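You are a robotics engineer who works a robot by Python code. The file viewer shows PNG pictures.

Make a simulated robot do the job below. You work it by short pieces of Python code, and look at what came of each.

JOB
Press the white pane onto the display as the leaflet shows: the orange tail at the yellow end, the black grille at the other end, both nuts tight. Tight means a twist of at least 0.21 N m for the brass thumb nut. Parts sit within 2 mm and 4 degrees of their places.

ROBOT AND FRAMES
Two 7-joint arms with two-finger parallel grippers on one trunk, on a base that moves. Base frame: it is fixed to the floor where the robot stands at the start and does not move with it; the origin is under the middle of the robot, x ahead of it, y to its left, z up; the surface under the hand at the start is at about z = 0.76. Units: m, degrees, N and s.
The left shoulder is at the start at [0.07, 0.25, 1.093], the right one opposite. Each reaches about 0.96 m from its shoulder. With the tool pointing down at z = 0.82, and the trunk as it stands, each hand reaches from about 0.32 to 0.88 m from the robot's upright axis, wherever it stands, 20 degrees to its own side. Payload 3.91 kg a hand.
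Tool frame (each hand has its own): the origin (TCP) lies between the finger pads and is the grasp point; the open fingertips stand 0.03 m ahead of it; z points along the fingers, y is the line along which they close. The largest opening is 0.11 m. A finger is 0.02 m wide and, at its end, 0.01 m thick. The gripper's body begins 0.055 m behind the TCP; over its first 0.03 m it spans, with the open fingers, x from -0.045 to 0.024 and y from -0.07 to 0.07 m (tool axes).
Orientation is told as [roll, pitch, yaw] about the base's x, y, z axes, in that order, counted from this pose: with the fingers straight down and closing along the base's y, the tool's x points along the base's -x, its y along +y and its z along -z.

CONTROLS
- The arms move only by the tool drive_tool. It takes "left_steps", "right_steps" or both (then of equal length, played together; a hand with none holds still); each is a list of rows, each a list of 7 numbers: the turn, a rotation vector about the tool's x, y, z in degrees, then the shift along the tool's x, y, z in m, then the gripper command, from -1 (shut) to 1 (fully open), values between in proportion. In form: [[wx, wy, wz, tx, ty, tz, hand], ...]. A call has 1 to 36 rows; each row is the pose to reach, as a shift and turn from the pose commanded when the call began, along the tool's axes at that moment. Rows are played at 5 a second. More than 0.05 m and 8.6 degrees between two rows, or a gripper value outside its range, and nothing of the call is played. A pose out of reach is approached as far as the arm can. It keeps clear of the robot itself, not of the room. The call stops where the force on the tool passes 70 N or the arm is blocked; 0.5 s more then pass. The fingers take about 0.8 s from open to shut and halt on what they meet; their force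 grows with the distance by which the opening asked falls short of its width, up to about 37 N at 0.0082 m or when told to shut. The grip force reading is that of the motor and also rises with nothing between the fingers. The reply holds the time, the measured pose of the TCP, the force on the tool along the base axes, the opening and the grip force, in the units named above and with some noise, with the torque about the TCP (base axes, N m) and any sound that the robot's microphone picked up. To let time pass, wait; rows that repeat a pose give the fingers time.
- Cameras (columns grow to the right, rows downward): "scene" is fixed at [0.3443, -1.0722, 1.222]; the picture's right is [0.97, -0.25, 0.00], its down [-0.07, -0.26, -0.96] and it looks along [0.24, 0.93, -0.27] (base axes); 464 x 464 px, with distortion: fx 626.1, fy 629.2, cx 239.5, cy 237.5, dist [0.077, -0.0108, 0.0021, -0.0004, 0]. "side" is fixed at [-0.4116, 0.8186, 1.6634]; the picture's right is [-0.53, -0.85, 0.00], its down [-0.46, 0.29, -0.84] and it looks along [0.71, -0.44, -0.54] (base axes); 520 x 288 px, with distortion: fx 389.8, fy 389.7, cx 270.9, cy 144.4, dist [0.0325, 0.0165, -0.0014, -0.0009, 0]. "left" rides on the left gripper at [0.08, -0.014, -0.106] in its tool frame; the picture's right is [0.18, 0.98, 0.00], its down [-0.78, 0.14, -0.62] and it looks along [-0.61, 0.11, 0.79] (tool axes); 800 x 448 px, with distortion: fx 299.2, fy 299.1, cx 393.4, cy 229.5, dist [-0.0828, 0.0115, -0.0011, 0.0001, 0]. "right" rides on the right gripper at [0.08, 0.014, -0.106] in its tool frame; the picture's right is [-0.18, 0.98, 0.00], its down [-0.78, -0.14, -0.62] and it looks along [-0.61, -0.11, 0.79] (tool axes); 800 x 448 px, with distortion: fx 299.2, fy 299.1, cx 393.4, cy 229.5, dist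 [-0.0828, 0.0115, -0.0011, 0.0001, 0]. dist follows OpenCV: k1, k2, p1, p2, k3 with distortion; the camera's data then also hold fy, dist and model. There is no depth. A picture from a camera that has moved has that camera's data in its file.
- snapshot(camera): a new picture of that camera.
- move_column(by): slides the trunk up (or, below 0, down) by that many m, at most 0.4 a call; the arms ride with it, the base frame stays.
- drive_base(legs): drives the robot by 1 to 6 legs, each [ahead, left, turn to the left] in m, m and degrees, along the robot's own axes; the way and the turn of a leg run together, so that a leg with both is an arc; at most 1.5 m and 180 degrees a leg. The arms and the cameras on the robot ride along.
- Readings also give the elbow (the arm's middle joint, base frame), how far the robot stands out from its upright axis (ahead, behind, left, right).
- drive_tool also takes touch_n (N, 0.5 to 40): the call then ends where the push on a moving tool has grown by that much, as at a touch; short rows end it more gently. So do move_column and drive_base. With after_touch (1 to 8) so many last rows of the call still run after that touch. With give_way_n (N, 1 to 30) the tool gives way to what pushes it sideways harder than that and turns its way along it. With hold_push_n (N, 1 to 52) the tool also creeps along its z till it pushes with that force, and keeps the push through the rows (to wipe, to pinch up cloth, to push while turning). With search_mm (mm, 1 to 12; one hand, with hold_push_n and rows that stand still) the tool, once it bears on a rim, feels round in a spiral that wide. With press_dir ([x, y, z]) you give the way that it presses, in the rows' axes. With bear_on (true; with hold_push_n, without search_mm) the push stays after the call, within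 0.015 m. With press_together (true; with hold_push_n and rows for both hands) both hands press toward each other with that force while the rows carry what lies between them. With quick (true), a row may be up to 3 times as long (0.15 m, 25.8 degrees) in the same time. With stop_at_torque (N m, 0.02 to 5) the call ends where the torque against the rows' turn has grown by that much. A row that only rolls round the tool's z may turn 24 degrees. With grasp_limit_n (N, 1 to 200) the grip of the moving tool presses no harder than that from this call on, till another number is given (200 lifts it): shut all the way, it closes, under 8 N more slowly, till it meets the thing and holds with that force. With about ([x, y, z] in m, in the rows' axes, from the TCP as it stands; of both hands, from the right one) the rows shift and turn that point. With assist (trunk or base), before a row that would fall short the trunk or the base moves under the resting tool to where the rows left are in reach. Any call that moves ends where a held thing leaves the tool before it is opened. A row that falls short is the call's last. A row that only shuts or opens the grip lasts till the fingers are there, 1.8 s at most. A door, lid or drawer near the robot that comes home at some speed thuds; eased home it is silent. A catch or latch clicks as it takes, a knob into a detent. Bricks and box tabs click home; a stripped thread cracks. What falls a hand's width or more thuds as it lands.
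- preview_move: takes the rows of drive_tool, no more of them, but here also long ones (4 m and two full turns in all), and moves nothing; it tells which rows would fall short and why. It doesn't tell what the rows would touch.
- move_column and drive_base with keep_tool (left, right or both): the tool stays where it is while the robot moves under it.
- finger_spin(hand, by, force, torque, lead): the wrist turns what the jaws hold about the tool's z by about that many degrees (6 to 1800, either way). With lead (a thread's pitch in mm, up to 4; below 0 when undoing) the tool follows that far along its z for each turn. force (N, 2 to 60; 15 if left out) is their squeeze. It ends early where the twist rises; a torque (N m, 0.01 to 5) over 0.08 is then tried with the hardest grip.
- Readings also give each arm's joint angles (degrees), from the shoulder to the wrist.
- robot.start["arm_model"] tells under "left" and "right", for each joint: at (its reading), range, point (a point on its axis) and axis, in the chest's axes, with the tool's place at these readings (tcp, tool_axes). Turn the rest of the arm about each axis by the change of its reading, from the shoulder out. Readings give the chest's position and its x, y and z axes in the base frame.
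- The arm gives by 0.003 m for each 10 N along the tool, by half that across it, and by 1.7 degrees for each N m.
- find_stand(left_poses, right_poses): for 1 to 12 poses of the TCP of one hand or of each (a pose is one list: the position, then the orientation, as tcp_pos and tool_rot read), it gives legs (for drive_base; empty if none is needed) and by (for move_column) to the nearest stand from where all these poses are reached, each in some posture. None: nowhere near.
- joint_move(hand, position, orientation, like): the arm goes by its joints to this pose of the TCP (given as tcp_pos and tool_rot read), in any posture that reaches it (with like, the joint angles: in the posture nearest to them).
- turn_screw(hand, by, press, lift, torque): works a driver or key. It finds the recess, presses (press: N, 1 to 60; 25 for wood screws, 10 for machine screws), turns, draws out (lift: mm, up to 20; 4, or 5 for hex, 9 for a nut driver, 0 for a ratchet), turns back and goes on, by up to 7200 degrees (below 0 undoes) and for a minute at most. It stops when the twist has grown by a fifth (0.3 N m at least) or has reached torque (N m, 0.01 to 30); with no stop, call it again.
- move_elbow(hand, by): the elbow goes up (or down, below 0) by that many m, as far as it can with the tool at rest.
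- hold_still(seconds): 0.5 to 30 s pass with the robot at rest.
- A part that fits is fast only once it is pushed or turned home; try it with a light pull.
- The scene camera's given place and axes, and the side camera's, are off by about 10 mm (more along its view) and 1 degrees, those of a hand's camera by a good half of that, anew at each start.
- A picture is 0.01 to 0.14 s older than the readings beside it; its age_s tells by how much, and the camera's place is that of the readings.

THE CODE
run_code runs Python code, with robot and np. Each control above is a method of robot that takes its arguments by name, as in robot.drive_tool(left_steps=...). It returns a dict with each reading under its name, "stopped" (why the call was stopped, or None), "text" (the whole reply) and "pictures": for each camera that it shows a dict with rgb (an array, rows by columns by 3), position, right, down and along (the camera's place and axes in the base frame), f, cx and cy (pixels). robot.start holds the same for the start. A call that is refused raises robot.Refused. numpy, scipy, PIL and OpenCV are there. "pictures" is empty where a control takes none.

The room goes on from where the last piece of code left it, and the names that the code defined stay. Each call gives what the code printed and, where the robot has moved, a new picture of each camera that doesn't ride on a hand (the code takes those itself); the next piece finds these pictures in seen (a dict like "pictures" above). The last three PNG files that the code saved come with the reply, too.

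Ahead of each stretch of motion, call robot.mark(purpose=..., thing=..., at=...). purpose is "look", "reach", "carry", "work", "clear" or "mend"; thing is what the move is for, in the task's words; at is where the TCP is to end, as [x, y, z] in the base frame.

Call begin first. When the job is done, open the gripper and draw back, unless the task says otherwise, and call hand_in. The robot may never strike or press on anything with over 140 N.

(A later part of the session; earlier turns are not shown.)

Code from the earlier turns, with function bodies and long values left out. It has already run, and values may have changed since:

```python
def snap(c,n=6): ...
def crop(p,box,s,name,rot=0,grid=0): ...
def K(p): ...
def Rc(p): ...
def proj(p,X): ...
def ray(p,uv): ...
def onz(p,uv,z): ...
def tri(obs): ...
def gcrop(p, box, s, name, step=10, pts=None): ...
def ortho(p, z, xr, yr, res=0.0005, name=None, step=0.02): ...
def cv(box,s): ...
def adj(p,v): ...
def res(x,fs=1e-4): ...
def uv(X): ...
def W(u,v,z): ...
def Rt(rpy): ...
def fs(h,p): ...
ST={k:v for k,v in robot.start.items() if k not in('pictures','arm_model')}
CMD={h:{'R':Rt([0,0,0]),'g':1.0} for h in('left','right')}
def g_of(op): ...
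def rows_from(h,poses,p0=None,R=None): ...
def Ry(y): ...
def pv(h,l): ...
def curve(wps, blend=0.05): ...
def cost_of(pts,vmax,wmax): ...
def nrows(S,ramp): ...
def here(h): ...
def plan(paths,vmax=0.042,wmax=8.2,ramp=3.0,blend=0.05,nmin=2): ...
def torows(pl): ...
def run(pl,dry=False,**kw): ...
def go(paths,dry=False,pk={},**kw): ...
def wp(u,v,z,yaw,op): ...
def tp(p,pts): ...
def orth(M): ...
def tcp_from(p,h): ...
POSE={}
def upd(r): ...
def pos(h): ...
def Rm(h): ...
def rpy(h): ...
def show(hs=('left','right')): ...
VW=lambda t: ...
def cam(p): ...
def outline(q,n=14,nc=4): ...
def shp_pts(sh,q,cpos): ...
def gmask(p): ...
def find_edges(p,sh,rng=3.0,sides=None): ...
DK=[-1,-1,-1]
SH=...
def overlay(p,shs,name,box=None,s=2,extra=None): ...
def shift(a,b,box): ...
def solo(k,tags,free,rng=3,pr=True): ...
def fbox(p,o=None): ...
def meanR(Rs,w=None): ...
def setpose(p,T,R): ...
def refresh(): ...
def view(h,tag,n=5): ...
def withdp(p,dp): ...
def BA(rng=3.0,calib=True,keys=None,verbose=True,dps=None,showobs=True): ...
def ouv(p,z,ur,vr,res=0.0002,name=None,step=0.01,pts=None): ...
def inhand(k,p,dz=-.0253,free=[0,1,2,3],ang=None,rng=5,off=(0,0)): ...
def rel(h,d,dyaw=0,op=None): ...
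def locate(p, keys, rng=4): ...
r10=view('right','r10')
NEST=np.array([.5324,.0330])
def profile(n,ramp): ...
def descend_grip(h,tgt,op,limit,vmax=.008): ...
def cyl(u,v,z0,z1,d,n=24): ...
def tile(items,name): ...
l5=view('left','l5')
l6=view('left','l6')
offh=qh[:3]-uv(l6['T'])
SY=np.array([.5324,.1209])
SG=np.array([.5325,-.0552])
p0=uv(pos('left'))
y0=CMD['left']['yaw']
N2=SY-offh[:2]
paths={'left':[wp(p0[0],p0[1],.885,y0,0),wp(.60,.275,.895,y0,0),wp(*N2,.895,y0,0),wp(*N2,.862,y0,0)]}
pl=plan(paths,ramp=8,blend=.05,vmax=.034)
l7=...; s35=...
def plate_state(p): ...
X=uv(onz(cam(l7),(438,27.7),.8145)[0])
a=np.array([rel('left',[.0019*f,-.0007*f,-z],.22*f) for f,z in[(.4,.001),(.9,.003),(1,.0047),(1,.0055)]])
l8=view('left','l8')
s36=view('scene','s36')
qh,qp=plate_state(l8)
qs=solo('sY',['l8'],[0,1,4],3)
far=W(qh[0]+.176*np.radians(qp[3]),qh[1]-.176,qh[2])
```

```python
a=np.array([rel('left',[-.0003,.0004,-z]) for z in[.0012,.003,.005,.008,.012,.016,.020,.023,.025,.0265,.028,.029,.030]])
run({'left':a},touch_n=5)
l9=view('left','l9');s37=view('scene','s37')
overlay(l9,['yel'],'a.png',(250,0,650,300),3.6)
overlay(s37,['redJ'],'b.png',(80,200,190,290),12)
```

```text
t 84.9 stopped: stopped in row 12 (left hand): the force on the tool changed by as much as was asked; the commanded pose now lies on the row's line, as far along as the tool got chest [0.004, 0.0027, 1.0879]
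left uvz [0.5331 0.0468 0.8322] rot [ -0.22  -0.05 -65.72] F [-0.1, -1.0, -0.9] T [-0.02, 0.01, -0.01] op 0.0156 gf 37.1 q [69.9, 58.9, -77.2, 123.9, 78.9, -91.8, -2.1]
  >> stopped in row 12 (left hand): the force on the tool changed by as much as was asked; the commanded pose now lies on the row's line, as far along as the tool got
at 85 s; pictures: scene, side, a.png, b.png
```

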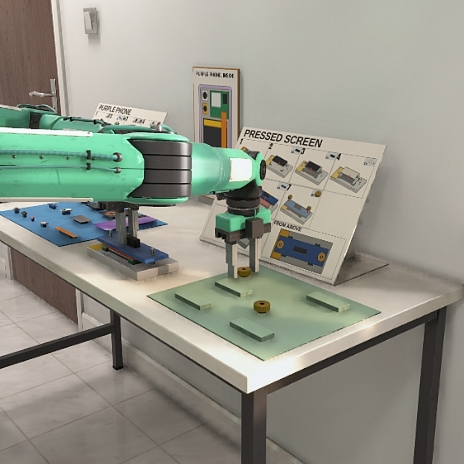

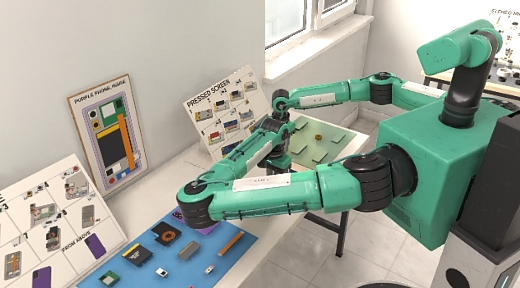

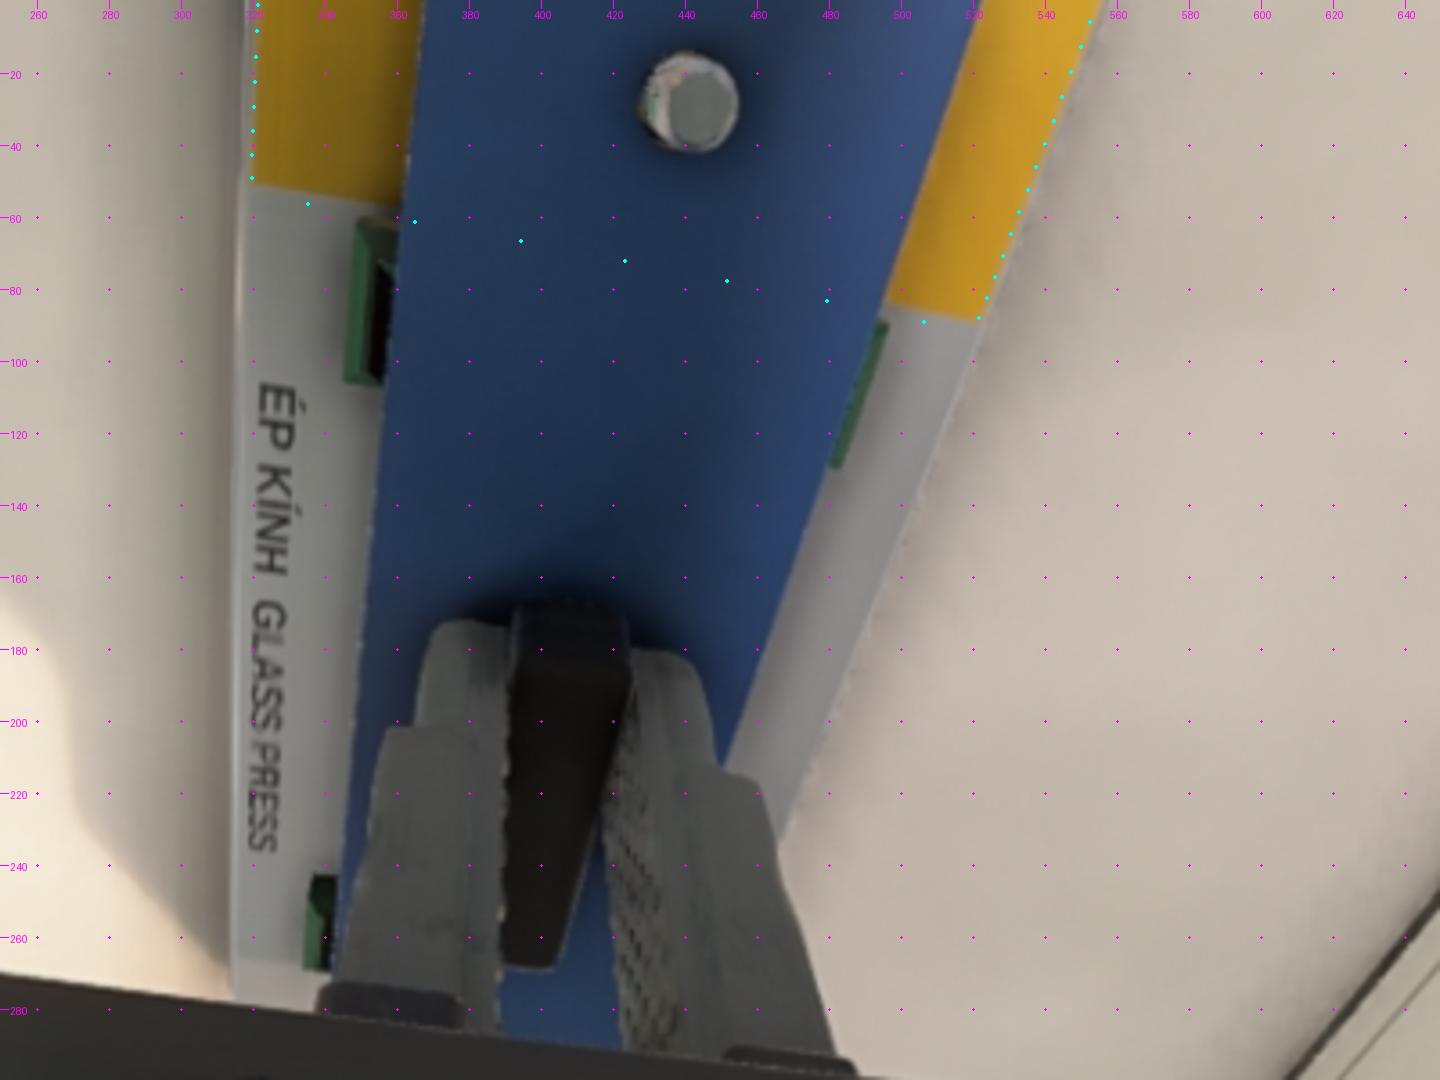

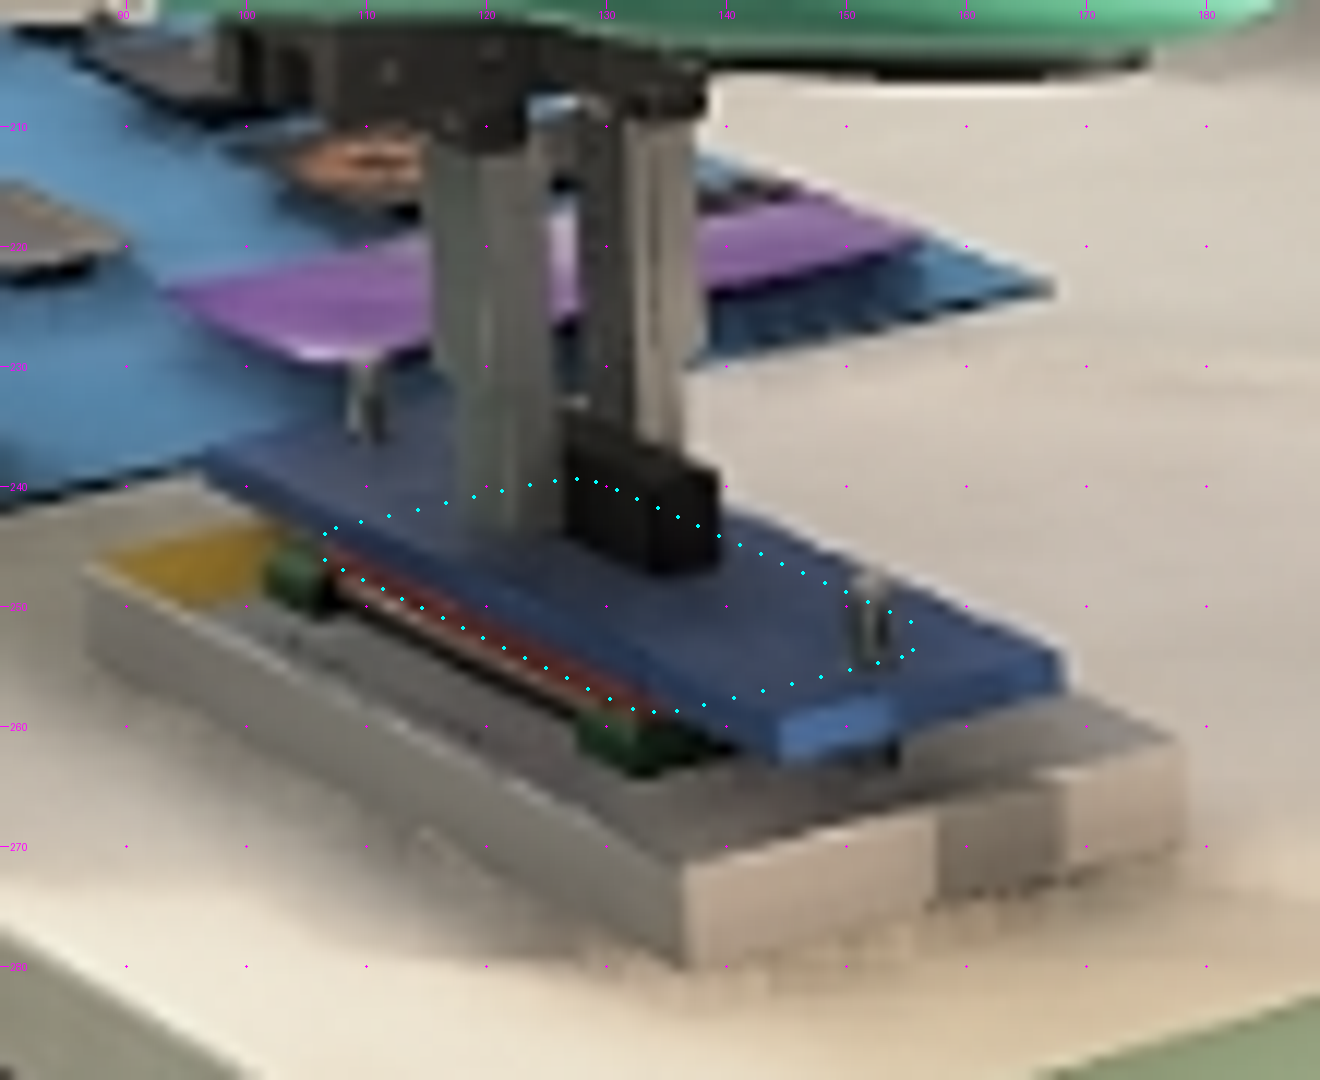

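```python
p0=uv(pos('left'));y0=CMD['left']['yaw']
end=wp(.59,.39,.92,-15,.04)
robot.mark(purpose='clear',thing='blue plate',at=end[:3])
CMD['left']['op']=.032
pl=plan({'left':[wp(p0[0],p0[1],.90,y0,.04),end]},ramp=4,blend=.035)
pl['left']=np.vstack([[rel('left',[0,0,0],0,.032)],pl['left']])
run(pl)
r38=view('right','r38');locate(r38,['mat','n2h'])
d=np.array(SH['n2h']['q'][:2])-uv(pos('right'))[:2];print(d)
robot.mark(purpose='reach',thing='brass thumb nut',at=list(W(*SH['n2h']['q'][:2],.7958)))
run({'right':np.array([rel('right',[*d,-.0008]),rel('right',[*d,-.0008],0,0)])},grasp_limit_n=20)
r39=view('right','r39');locate(r39,['mat'])
q=solo('n2h',['r39'],[0,1],4);offn=q[:3]-uv(r39['T']);print(offn*1000)
overlay(r39,['n2h'],'a.png',(280,120,500,290),5)
l10=view('left','l10');crop(l10,(0,100,400,350),3.6,'b.png')
```

```text
t 88.6 stopped: None chest [0.0038, 0.0022, 1.0889]
left uvz [0.5895 0.3886 0.9196] rot [  0.14  -0.09 -14.98] F [-0.1, 0.1, -1.1] T [0.0, 0.01, 0.01] op 0.0396 gf 0.0 q [72.4, 102.7, -71.9, 113.0, 93.6, -89.1, -4.1]
[Lmat r38 n17 0.11 b0.41] [Ln2h r38 n12 0.21 b0.01] 
r38 tcp [ 0.6625 -0.1968  0.7968] dp [-0.1  0.2 -0.9] [-0.01 -0.04  0.02] rpy [  0.26  -0.18 -65.63]
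[ 0.0013 -0.0006]
t 89.9 stopped: None chest [0.0038, 0.0021, 1.0889]
right uvz [ 0.6636 -0.1975  0.7967] rot [  0.25   0.1  -65.69] F [0.5, -0.1, 0.3] T [0.01, -0.02, 0.06] op 0.0288 gf 17.7 q [85.3, -3.8, -99.1, 52.9, -88.6, 79.7, -57.4]
[Lmat r39 n17 0.06 b0.08] 
r39 tcp [ 0.6635 -0.1977  0.7963] dp [-0.1 -0.2 -0.4] [-0.   -0.04 -0.04] rpy [  0.29   0.1  -65.72]
[_ r39 n12 0.05 b-0.00] 
_ [ 0.6636 -0.1978  0.7768  0.      0.0082  0.      0.      0.    ] sd [0.09 0.1 ]
[  0.1149  -0.0561 -19.5146]
at 90 s; pictures: scene, side, a.png, b.png
```

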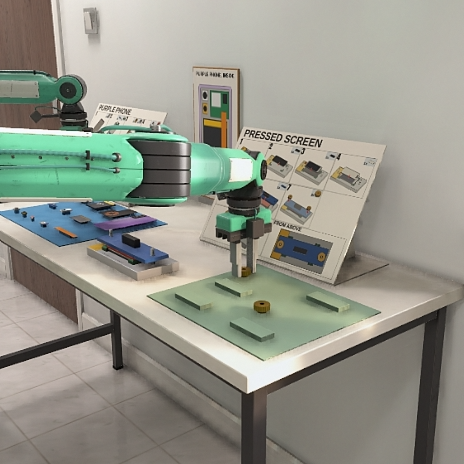

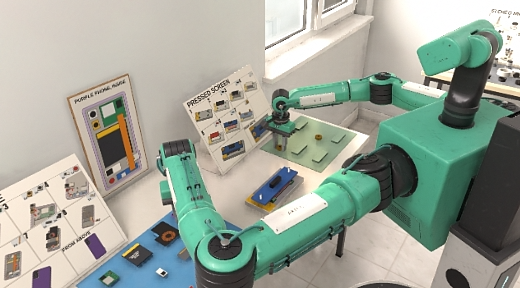

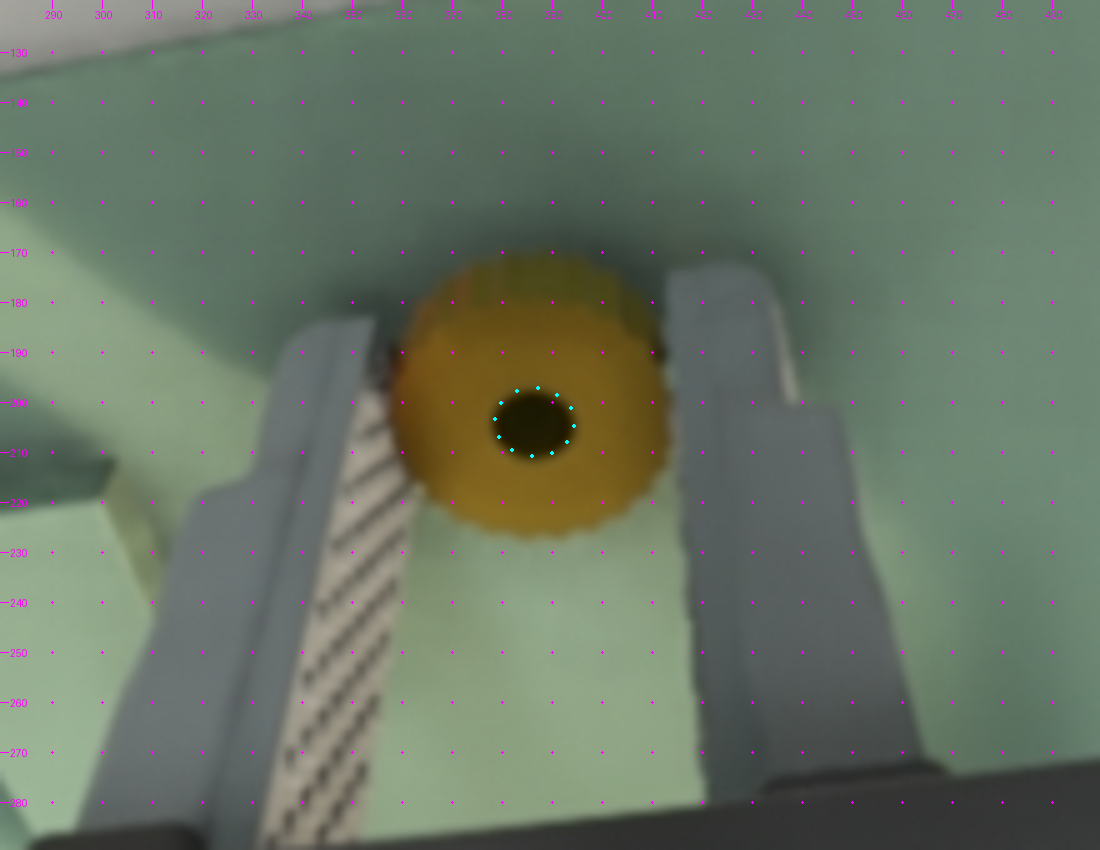

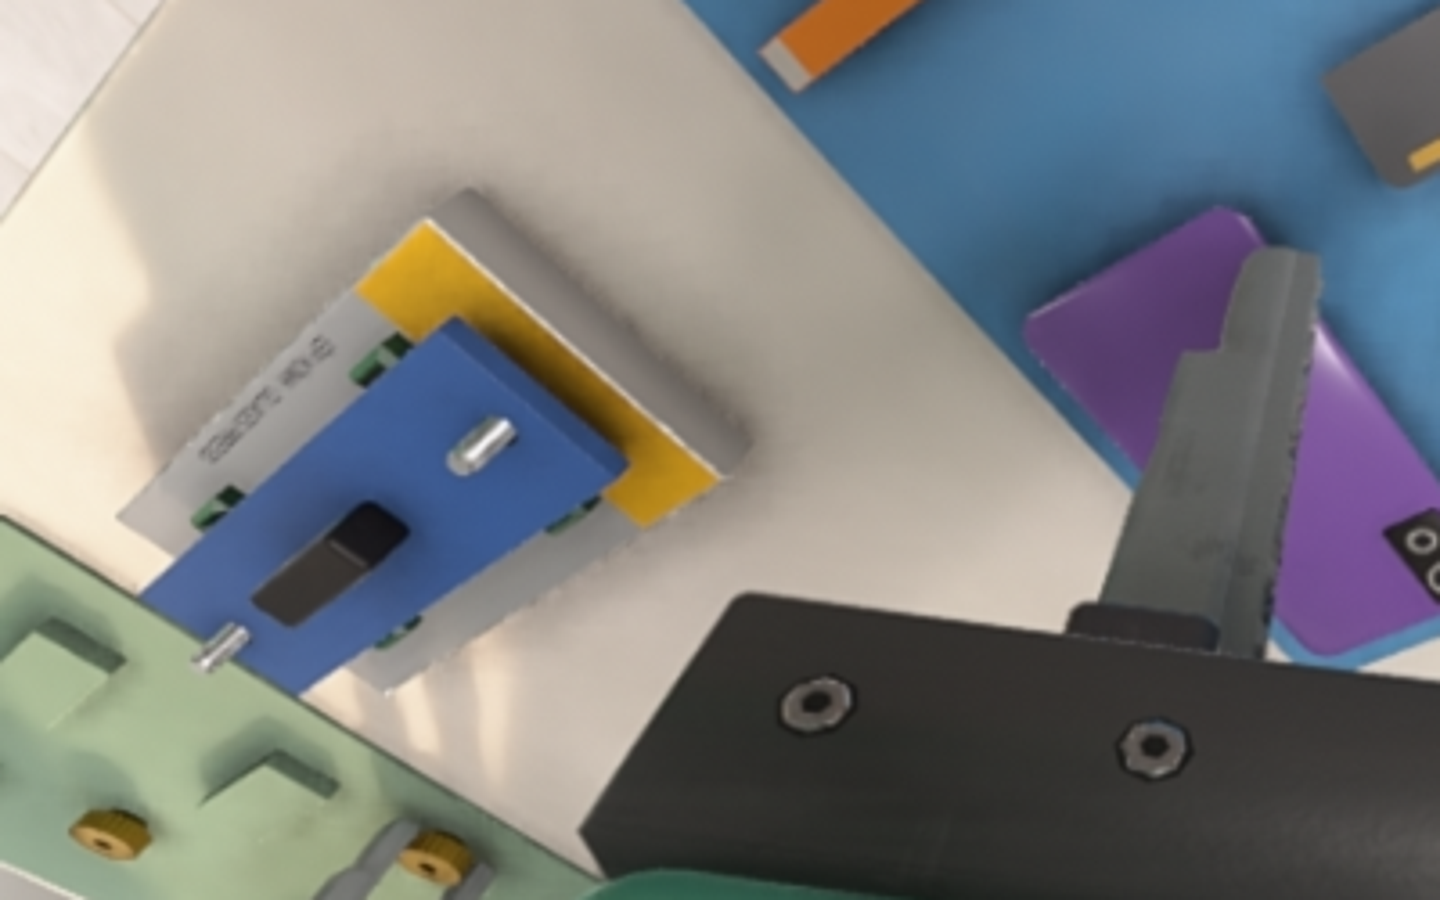

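```python
locate(l10,['yel'])
SH['plJ']=dict(SH['plate'],q=[*NEST,.7985,0,.058,.208,0,.0075],views=[])
s39=view('scene','s39')
q=solo('plJ',['l10','s39'],[0,1,2,3,5,7],3);SH['plJ']['q']=list(q)
POSE['right']=(r39['T'],r39['RT'])
p0=uv(pos('right'));y0=CMD['right']['yaw'];N2=SY-offn[:2]
paths={'right':[wp(p0[0],p0[1],.885,y0,0),wp(*N2,.895,y0,0),wp(*N2,.8595,y0,0)]}
pl=plan(paths,ramp=8,blend=.04,vmax=.038);run(pl,dry=True)
robot.mark(purpose='carry',thing='brass thumb nut',at=list(W(*N2,.848)))
run(pl)
r40=view('right','r40');l11=view('left','l11');s40=view('scene','s40')
locate(r40,['yel','plJ'])
def nutstate(p):
    SH['nH']=dict(SH['n2h'],q=[*(uv(p['T'])+offn),0,.0082,0,0,0],views=[]); return solo('nH',[p['tag']],[0,1],3)
q=nutstate(r40);print('nut-stud',(q[:2]-SY)*1000)
def nutpts(u,v,zt): return np.vstack([cyl(u,v,zt,zt-.010,.0298,30),cyl(u,v,zt-.0155,zt-.0155,.016,16)])
overlay(r40,['yel','plJ'],'a.png',(250,80,550,300),5,cyl(*SY,.7985,.8145,.008))
tile([(l11,(90,195,160,265),np.vstack([cyl(*SY,.7985,.8145,.008),nutpts(*q[:3])]),11),(s40,(90,205,130,245),np.vstack([cyl(*SY,.7985,.8145,.008),nutpts(*q[:3])]),19)],'b.png')
```

```text
[Lyel l10 n37 0.08 b-0.17] 
l10 tcp [0.5893 0.3887 0.9195] dp [-0.2  0.2  0. ] [ 0.01  0.01 -0.02] rpy [  0.14  -0.06 -15.01]
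[_ l10 n34 0.08 b-0.27] [_ s39 n27 0.32 b-0.17] 
_ [ 0.5328  0.0311  0.7983 -0.0462  0.058   0.2157  0.      0.0072] sd [0.09 0.45 0.53 0.08 1.68 1.08]
17 rows; right hand would fall short: row 12, 13, 14, 15, 16, 17 (row 12: joint 2 at its end (1 is at the shoulder); short by 0.024 m and 0.0 degrees; no clear posture reaches the last pose from here; it does with the base 0.071 m ahead and 0.071 to the left; it does with the tool turned by [14.0, 6.0, 0.0] degrees about the base axes; with assist the robot looks for a place from which the rows are in reach)
t 92.7 stopped: None chest [0.0036, 0.0027, 1.0888]
right uvz [0.5477 0.0776 0.8935] rot [  0.22   0.06 -65.72] F [-0.5, 0.2, -0.7] T [0.02, -0.01, 0.02] op 0.0288 gf 17.6 q [90.1, -23.0, -90.4, 64.9, -90.1, 89.4, -26.4]
  >> right hand out of reach, approached as far as the arm can: row 12 (row 12: joint 2 at its end (1 is at the shoulder); short by 0.023 m and 0.0 degrees)
[Lyel r40 n37 0.05 b-0.16] [LplJ r40 n8 0.24 b-0.36] 
r40 tcp [0.5487 0.0776 0.8938] dp [1.  0.  0.3] [-0.   -0.03 -0.03] rpy [  0.24   0.06 -65.75]
[_ r40 n12 0.13 b0.07] 
_ [0.5487 0.0776 0.8743 0.     0.0082 0.     0.     0.    ] sd [0.09 0.1 ]
nut-stud [ 16.3291 -43.2561]
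at 93 s; pictures: scene, side, a.png, b.png
```

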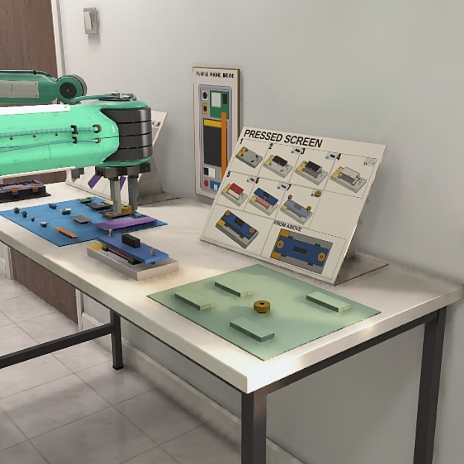

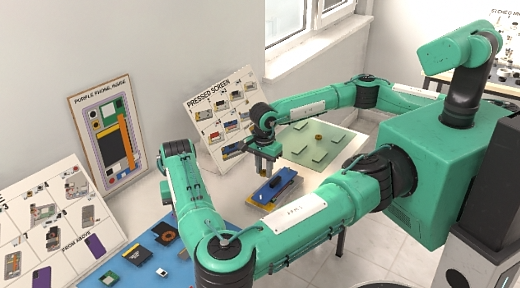

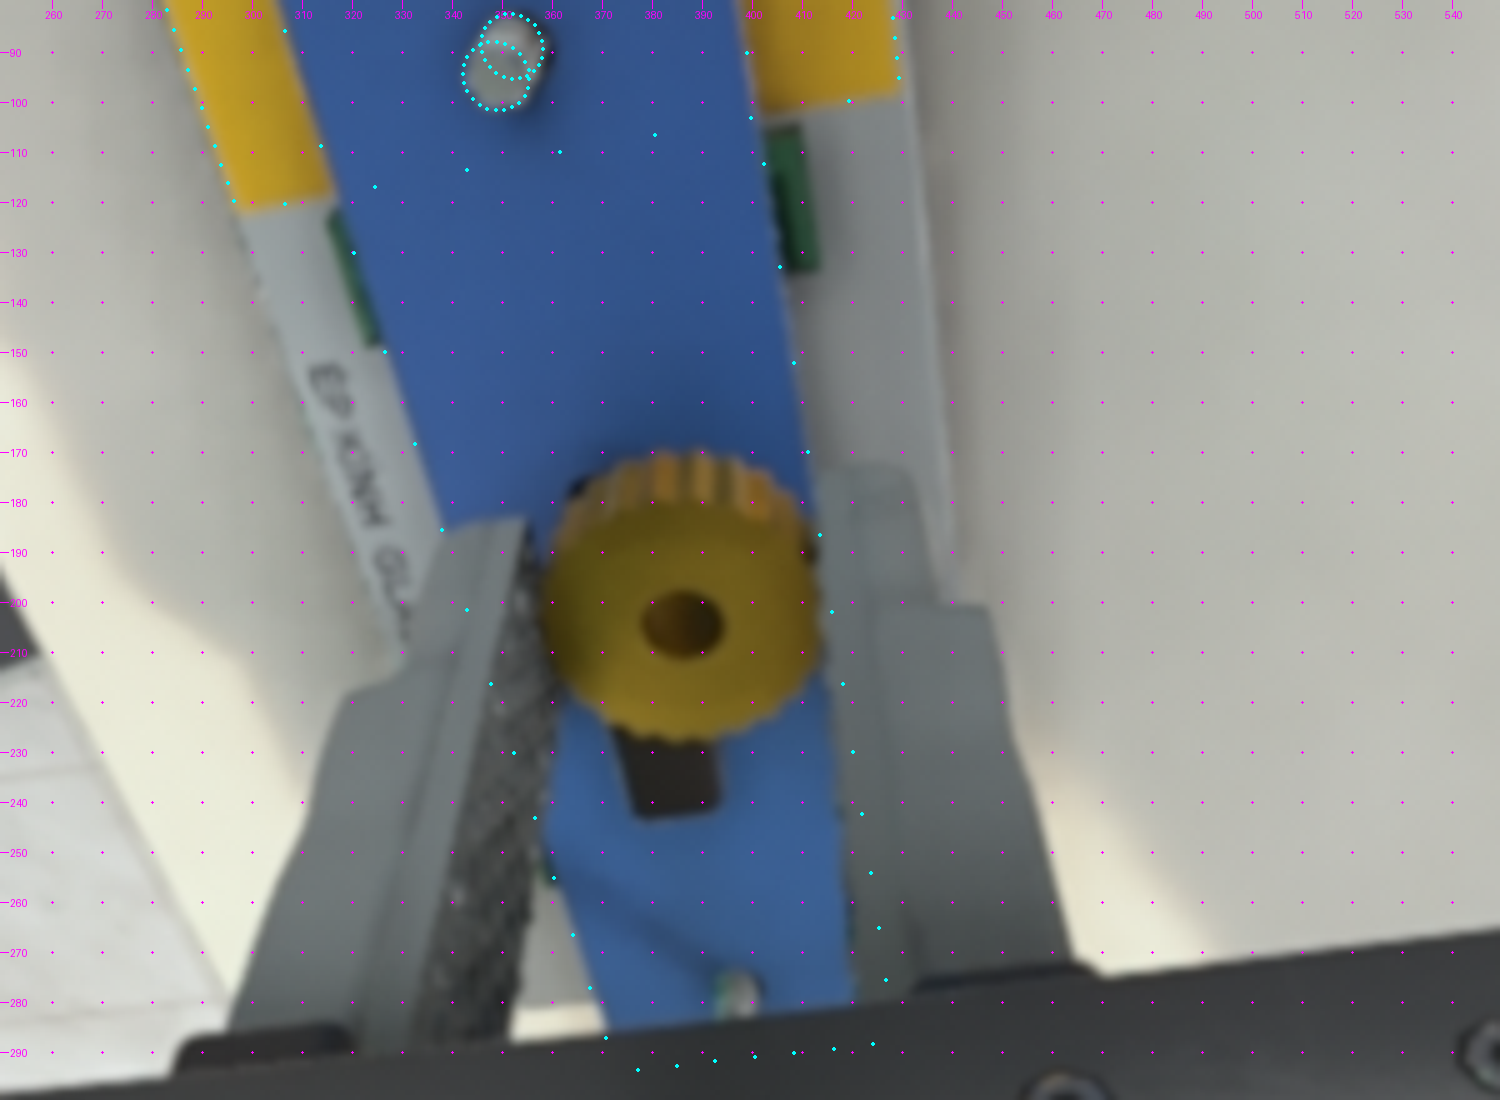

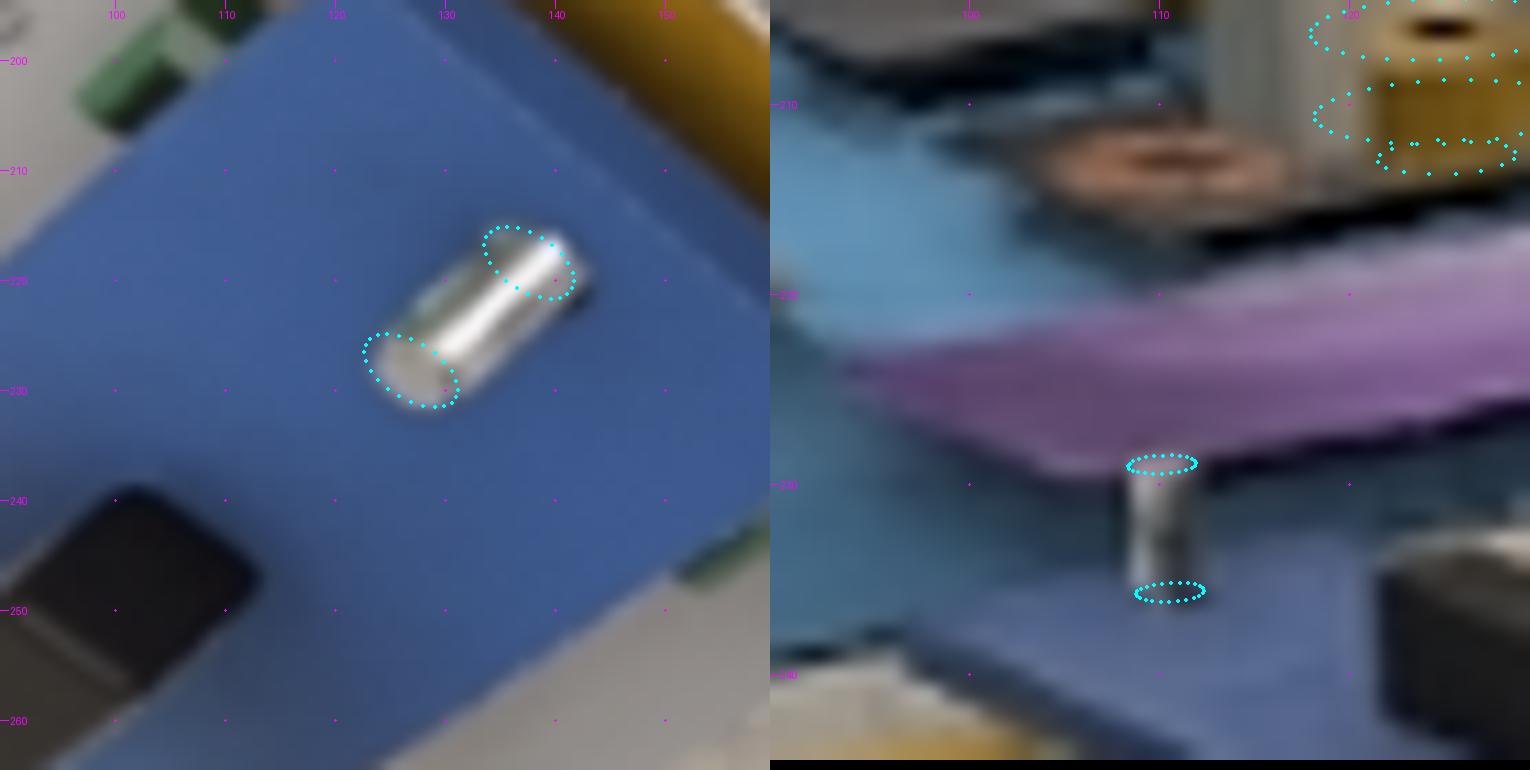

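```python
print(robot.preview_move(right_steps=[[0,0,0,0,0,0,-1]])['text'])
print(robot.preview_move(right_steps=[[0,0,0,0.012,0,0,-1]])['text'])
def ok(pl):
    t=robot.preview_move(**torows(pl))['text']; print(t); return t.startswith('every row')
y0=CMD['right']['yaw'];N2=SG-offn[:2]
pl=plan({'right':[wp(*N2,.885,y0,0),wp(*N2,.8595,y0,0)]},ramp=6,blend=.04,vmax=.034)
if ok(pl):
    robot.mark(purpose='mend',thing='brass thumb nut',at=list(W(*N2,.8595)))
    run(pl)
    r41=view('right','r41');l12=view('left','l12');s41=view('scene','s41')
    q=nutstate(r41);print('nut-stud',(q[:2]-SG)*1000)
    overlay(r41,['jig','plJ'],'a.png',(250,0,550,300),4.5,cyl(*SG,.7985,.8145,.008))
    pts=np.vstack([cyl(*SG,.7985,.8145,.008),nutpts(*q[:3])])
    tile([(l12,(30,260,85,315),pts,13),(s41,(132,222,172,262),pts,19)],'b.png')
```

```text
every row is in reach
right hand would fall short: row 1 (row 1: joint 2 at its end (1 is at the shoulder); short by 0.012 m and 0.0 degrees; no clear posture reaches the last pose from here; it does with the base 0.071 m ahead and 0.071 to the left; it does with the tool turned by [14.0, 6.0, 0.0] degrees about the base axes; with assist the robot looks for a place from which the rows are in reach)
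every row is in reach
t 94.8 stopped: None chest [0.0035, 0.0024, 1.0888]
right uvz [ 0.5352 -0.0548  0.8586] rot [  0.23  -0.02 -65.71] F [-0.3, -0.7, 0.7] T [-0.02, 0.01, 0.01] op 0.0288 gf 17.6 q [87.8, -4.3, -93.2, 82.7, -92.1, 86.6, -27.2]
[_ r41 n12 0.06 b-0.01] 
_ [ 0.5353 -0.0549  0.8391  0.      0.0082  0.      0.      0.    ] sd [0.09 0.1 ]
nut-stud [2.7979 0.294 ]
at 95 s; pictures: scene, side, a.png, b.png
```

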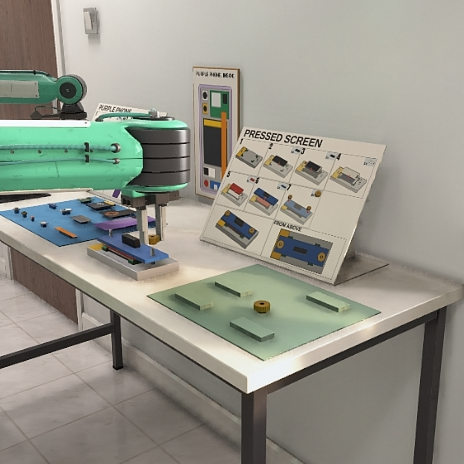

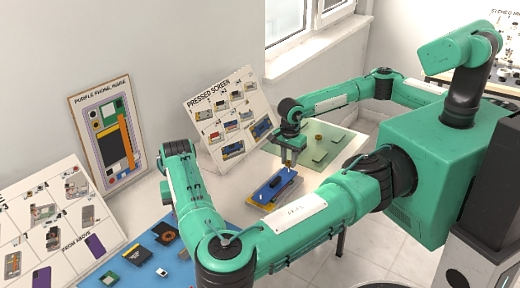

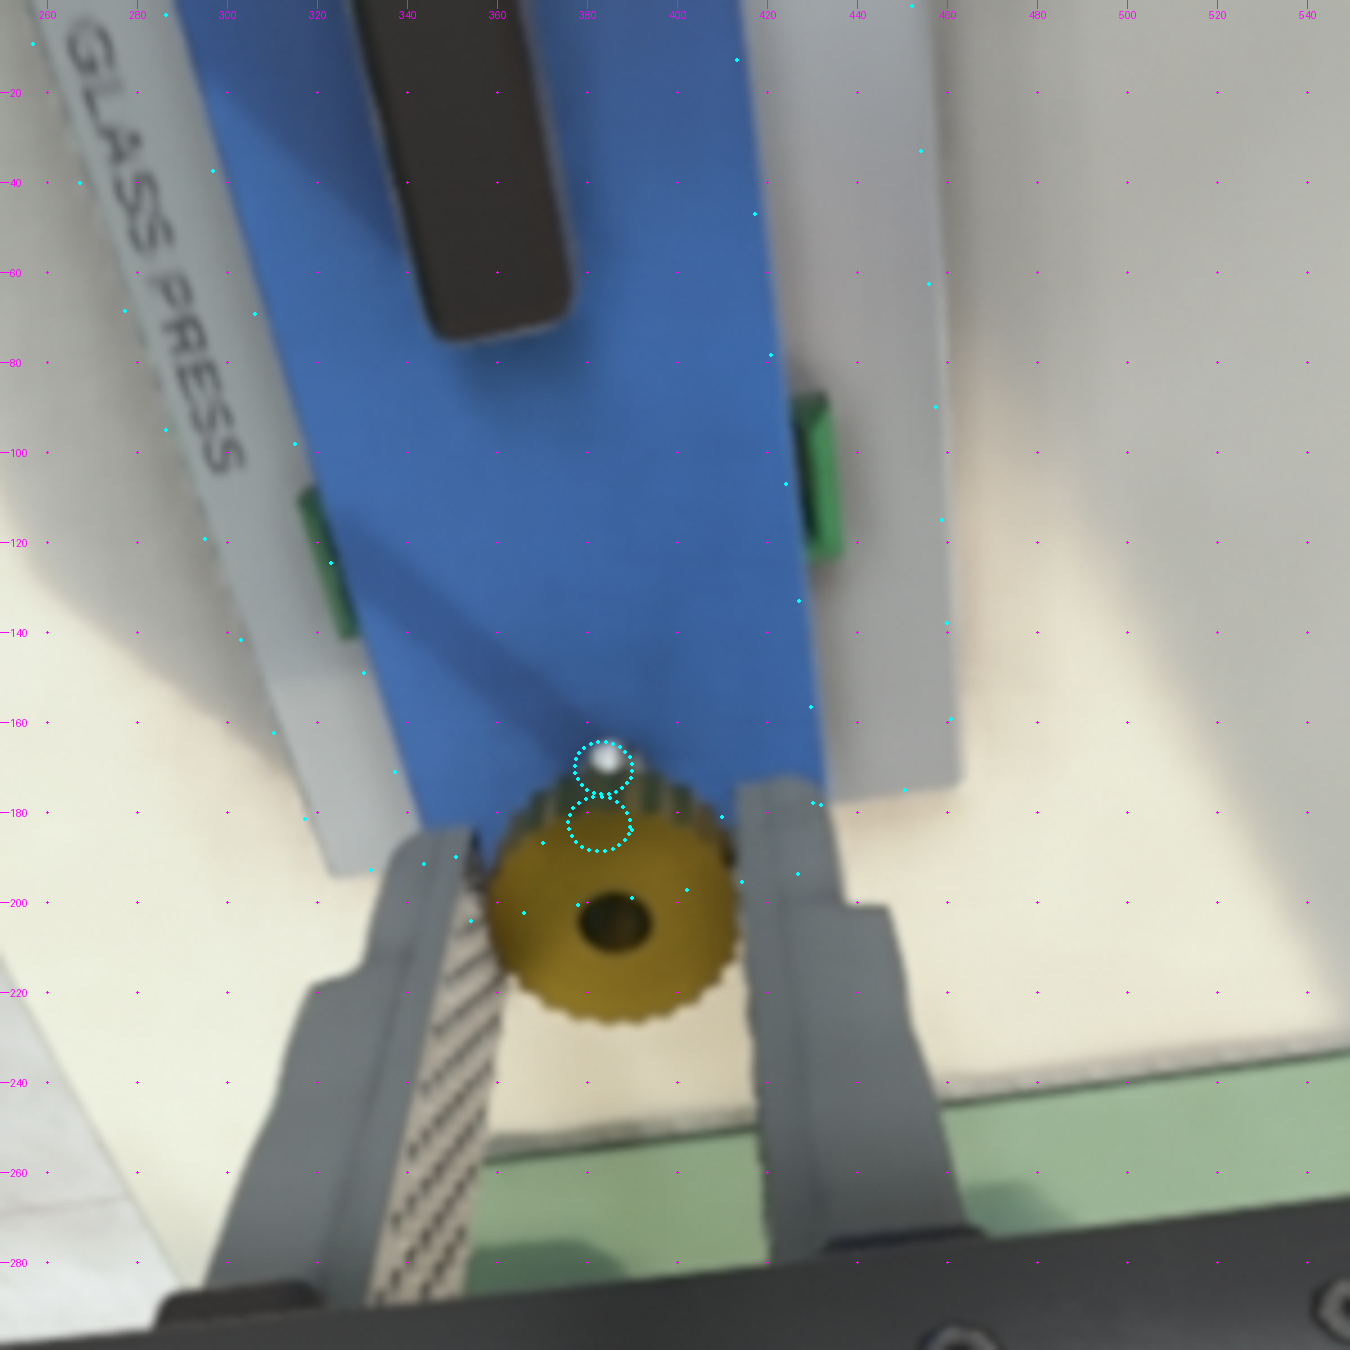

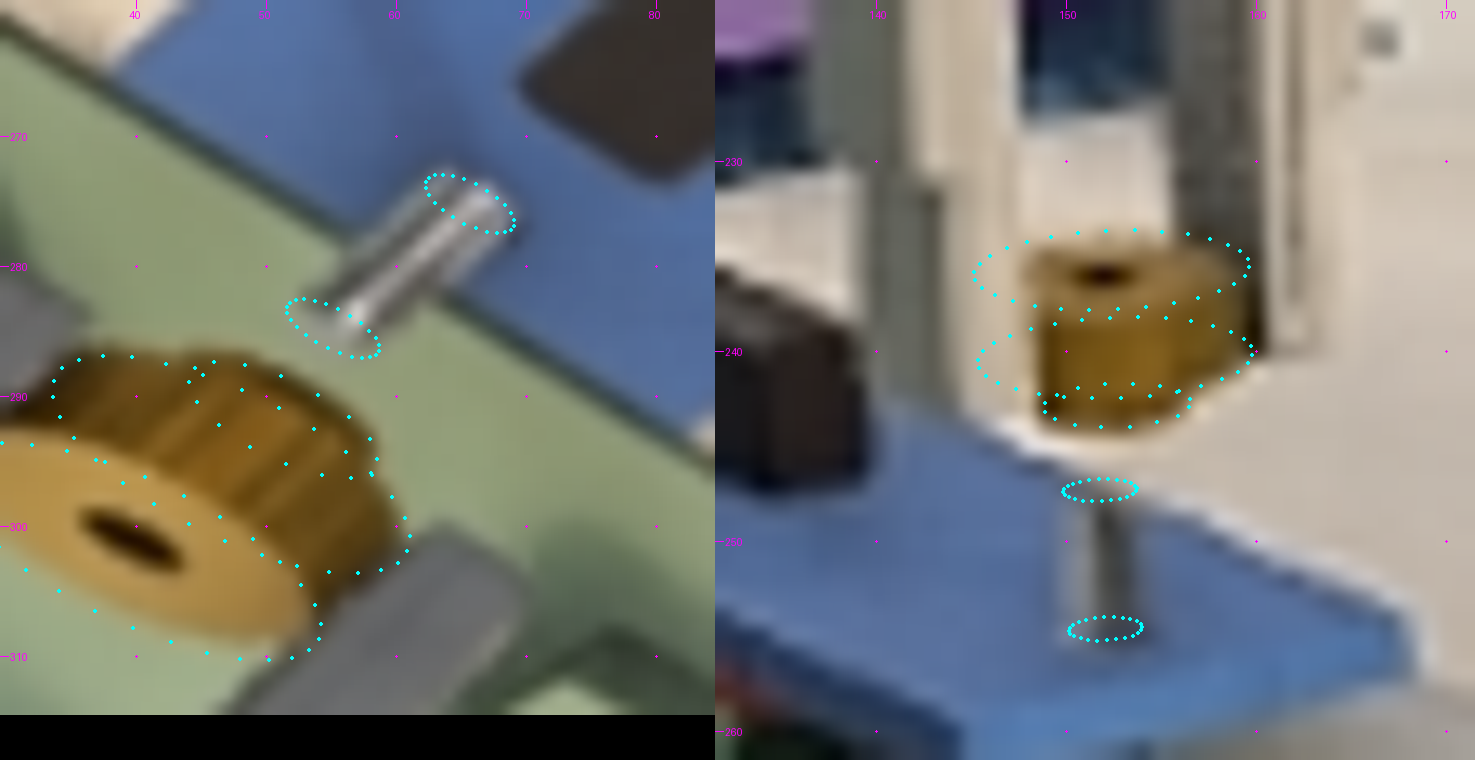

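```python
SH['jig']['thr']=3
qj=solo('jig',['r10','left0'],[0,1,3,4,5],2);print(qj[1]-qj[5]/2)
SH['jig']['q']=list(qj)
SH['plJ']['q'][1]=.033;SH['plJ']['q'][5]=.21;SH['plJ']['sides']=[0,2];SH['plJ']['col']=[-1,-.3,.6]
locate(r41,['jig'],3)
q=nutstate(r41);print('nut-stud',(q[:2]-SG)*1000)
qq=solo('plJ',['r41'],[0,2,3],2);qq=solo('plJ',['r40'],[0,2,3],2)
ouv(r41,.779,(.47,.6),(-.09,.03),.00012,'a.png',.01,outline(SH['jig']['q'],30)[0])
ouv(r10,.779,(.47,.6),(-.11,.01),.00012,'b.png',.01,np.vstack([outline(SH['jig']['q'],30)[0],cyl(*SG,.779,.779,.008)]));
```

```text
[_ r10 n26 0.25 b-0.33] [_ left0 n26 0.27 b0.16] 
_ [ 0.5329  0.0332  0.779  -0.2309  0.1024  0.2182  0.      0.    ] sd [0.06 0.13 0.06 0.28 0.41]
-0.07587774960460716
[Ljig r41 n15 0.46 b-0.19] 
r41 tcp [ 0.5342 -0.0543  0.859 ] dp [-1.   0.5  0.4] [0.03 0.06 0.08] rpy [  0.17   0.01 -65.63]
[_ r41 n12 0.07 b-0.01] 
_ [ 0.5343 -0.0544  0.8395  0.      0.0082  0.      0.      0.    ] sd [0.09 0.1 ]
nut-stud [1.7961 0.8188]
[_ r41 n11 0.07 b-0.00] 
_ [0.5327 0.033  0.7985 0.038  0.058  0.21   0.     0.0072] sd [0.15 0.75 0.15]
[_ r40 n8 0.13 b-0.00] 
_ [ 0.5323  0.033   0.7962 -0.08    0.058   0.21    0.      0.0072] sd [0.41 1.25 0.27]
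at 95 s; pictures: a.png, b.png
```

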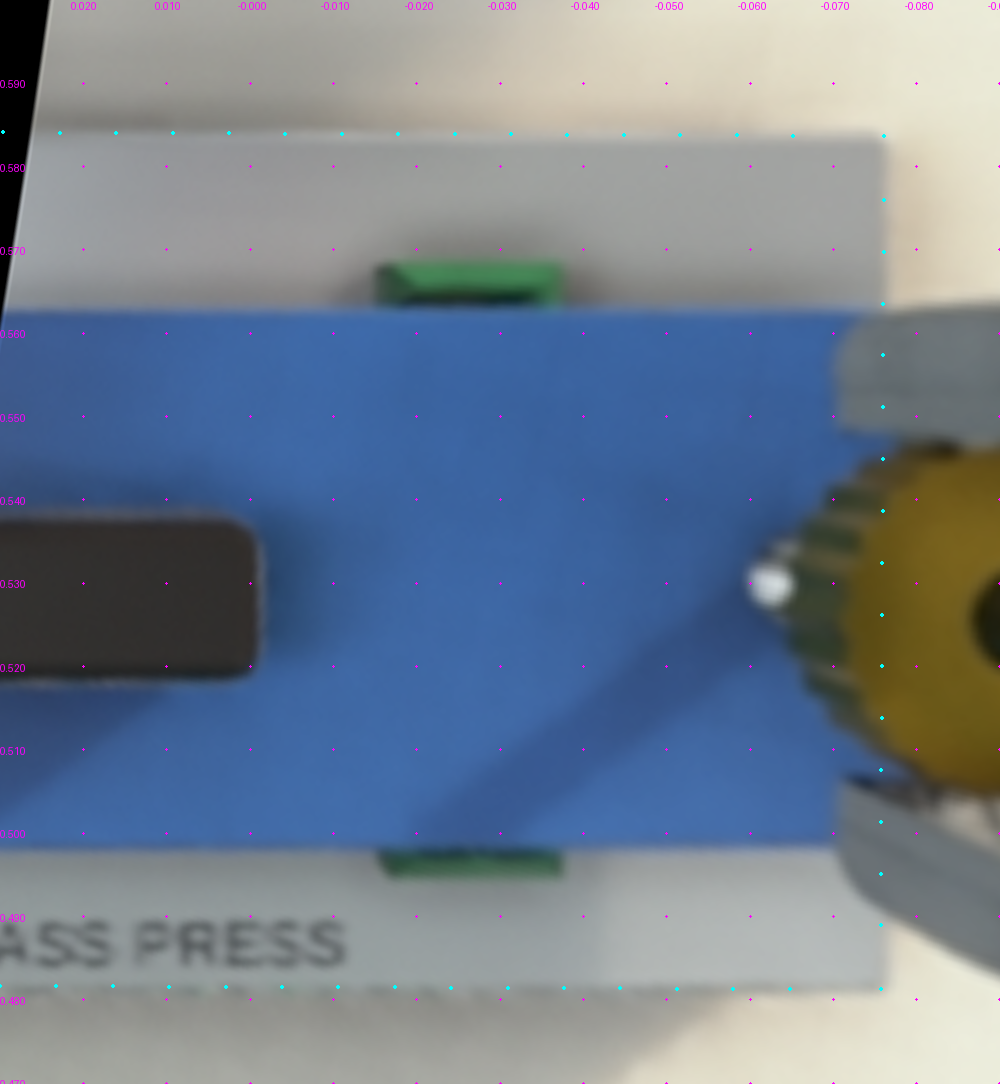

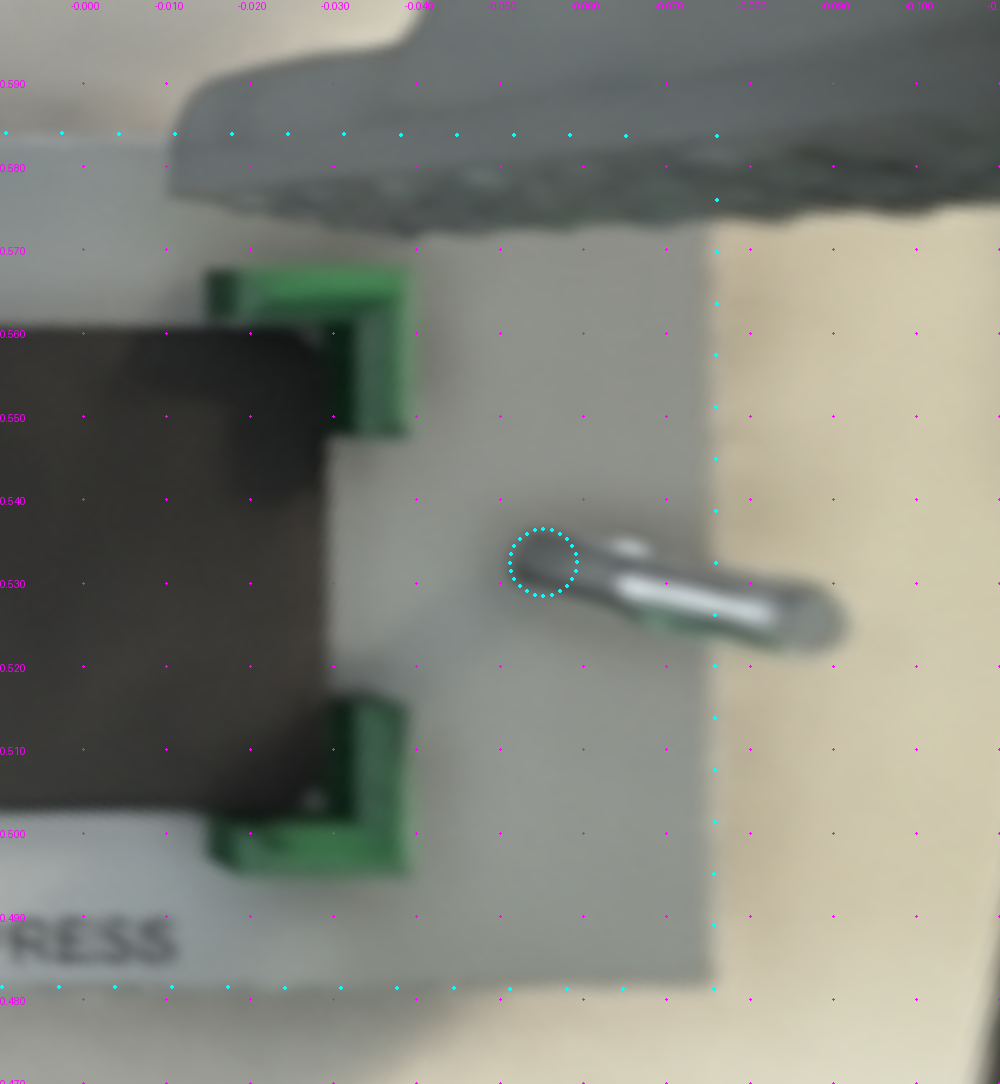

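```python
SH['jig']['q']=[.5325,.0332,.779,0.03,.1024,.2174,0,0]
SH['plJ']['q'][0]=.5327;SH['plJ']['q'][2]=.7985;SH['plJ']['q'][3]=0
locate(r41,['jig','plJ'],3);q=nutstate(r41);e=q[:2]-SG;print('nut-stud',e*1000)
a=np.array([rel('right',[-e[0]*f,-e[1]*f,-z]) for f,z in[(.5,.001),(1,.0035),(1,.005),(1,.006)]])
run({'right':a})
r42=view('right','r42');l13=view('left','l13');s42=view('scene','s42')
locate(r42,['jig','plJ'],3);q=nutstate(r42);e=q[:2]-SG;print('nut-stud',e*1000)
locate(l13,['yel'])
pts=np.vstack([cyl(*SG,.7985,.8145,.008),nutpts(*q[:3]),cyl(*SG,q[2],q[2],.008)])
tile([(l13,(25,260,85,315),pts,13),(s42,(132,222,172,262),pts,19)],'b.png')
ouv(r42,.779,(.47,.6),(-.09,.03),.00012,'a.png',.01,outline(SH['jig']['q'],30)[0]);
```

```text
[Ljig r41 n15 0.37 b-0.36] [LplJ r41 n11 0.09 b0.03] 
r41 tcp [ 0.5342 -0.054   0.859 ] dp [-1.   0.8  0.4] [0.07 0.09 0.1 ] rpy [  0.14   0.04 -65.61]
[_ r41 n12 0.02 b-0.01] 
_ [ 0.5343 -0.0541  0.8395  0.      0.0082  0.      0.      0.    ] sd [0.09 0.1 ]
nut-stud [1.7798 1.1267]
t 95.9 stopped: None chest [0.0035, 0.0024, 1.0888]
right uvz [ 0.5323 -0.0553  0.8537] rot [  0.18  -0.02 -65.7 ] F [0.4, 0.1, -0.6] T [-0.01, 0.0, 0.0] op 0.0288 gf 17.5 q [87.5, -4.2, -93.5, 83.0, -92.4, 86.3, -27.0]
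[Ljig r42 n17 0.87 b-0.48] [LplJ r42 n11 0.10 b-0.11] 
r42 tcp [ 0.5322 -0.0543  0.8542] dp [-0.1  0.9  0.6] [0.06 0.06 0.08] rpy [  0.12   0.04 -65.63]
[_ r42 n12 0.06 b-0.03] 
_ [ 0.5323 -0.0544  0.8347  0.      0.0082  0.      0.      0.    ] sd [0.09 0.1 ]
nut-stud [-0.2459  0.8133]
[Lyel l13 n37 0.04 b-0.22] 
l13 tcp [0.5892 0.3884 0.9194] dp [-0.   0.2  0. ] [ 0.01 -0.01 -0.01] rpy [  0.16  -0.08 -15.  ]
at 96 s; pictures: scene, side, b.png, a.png
```

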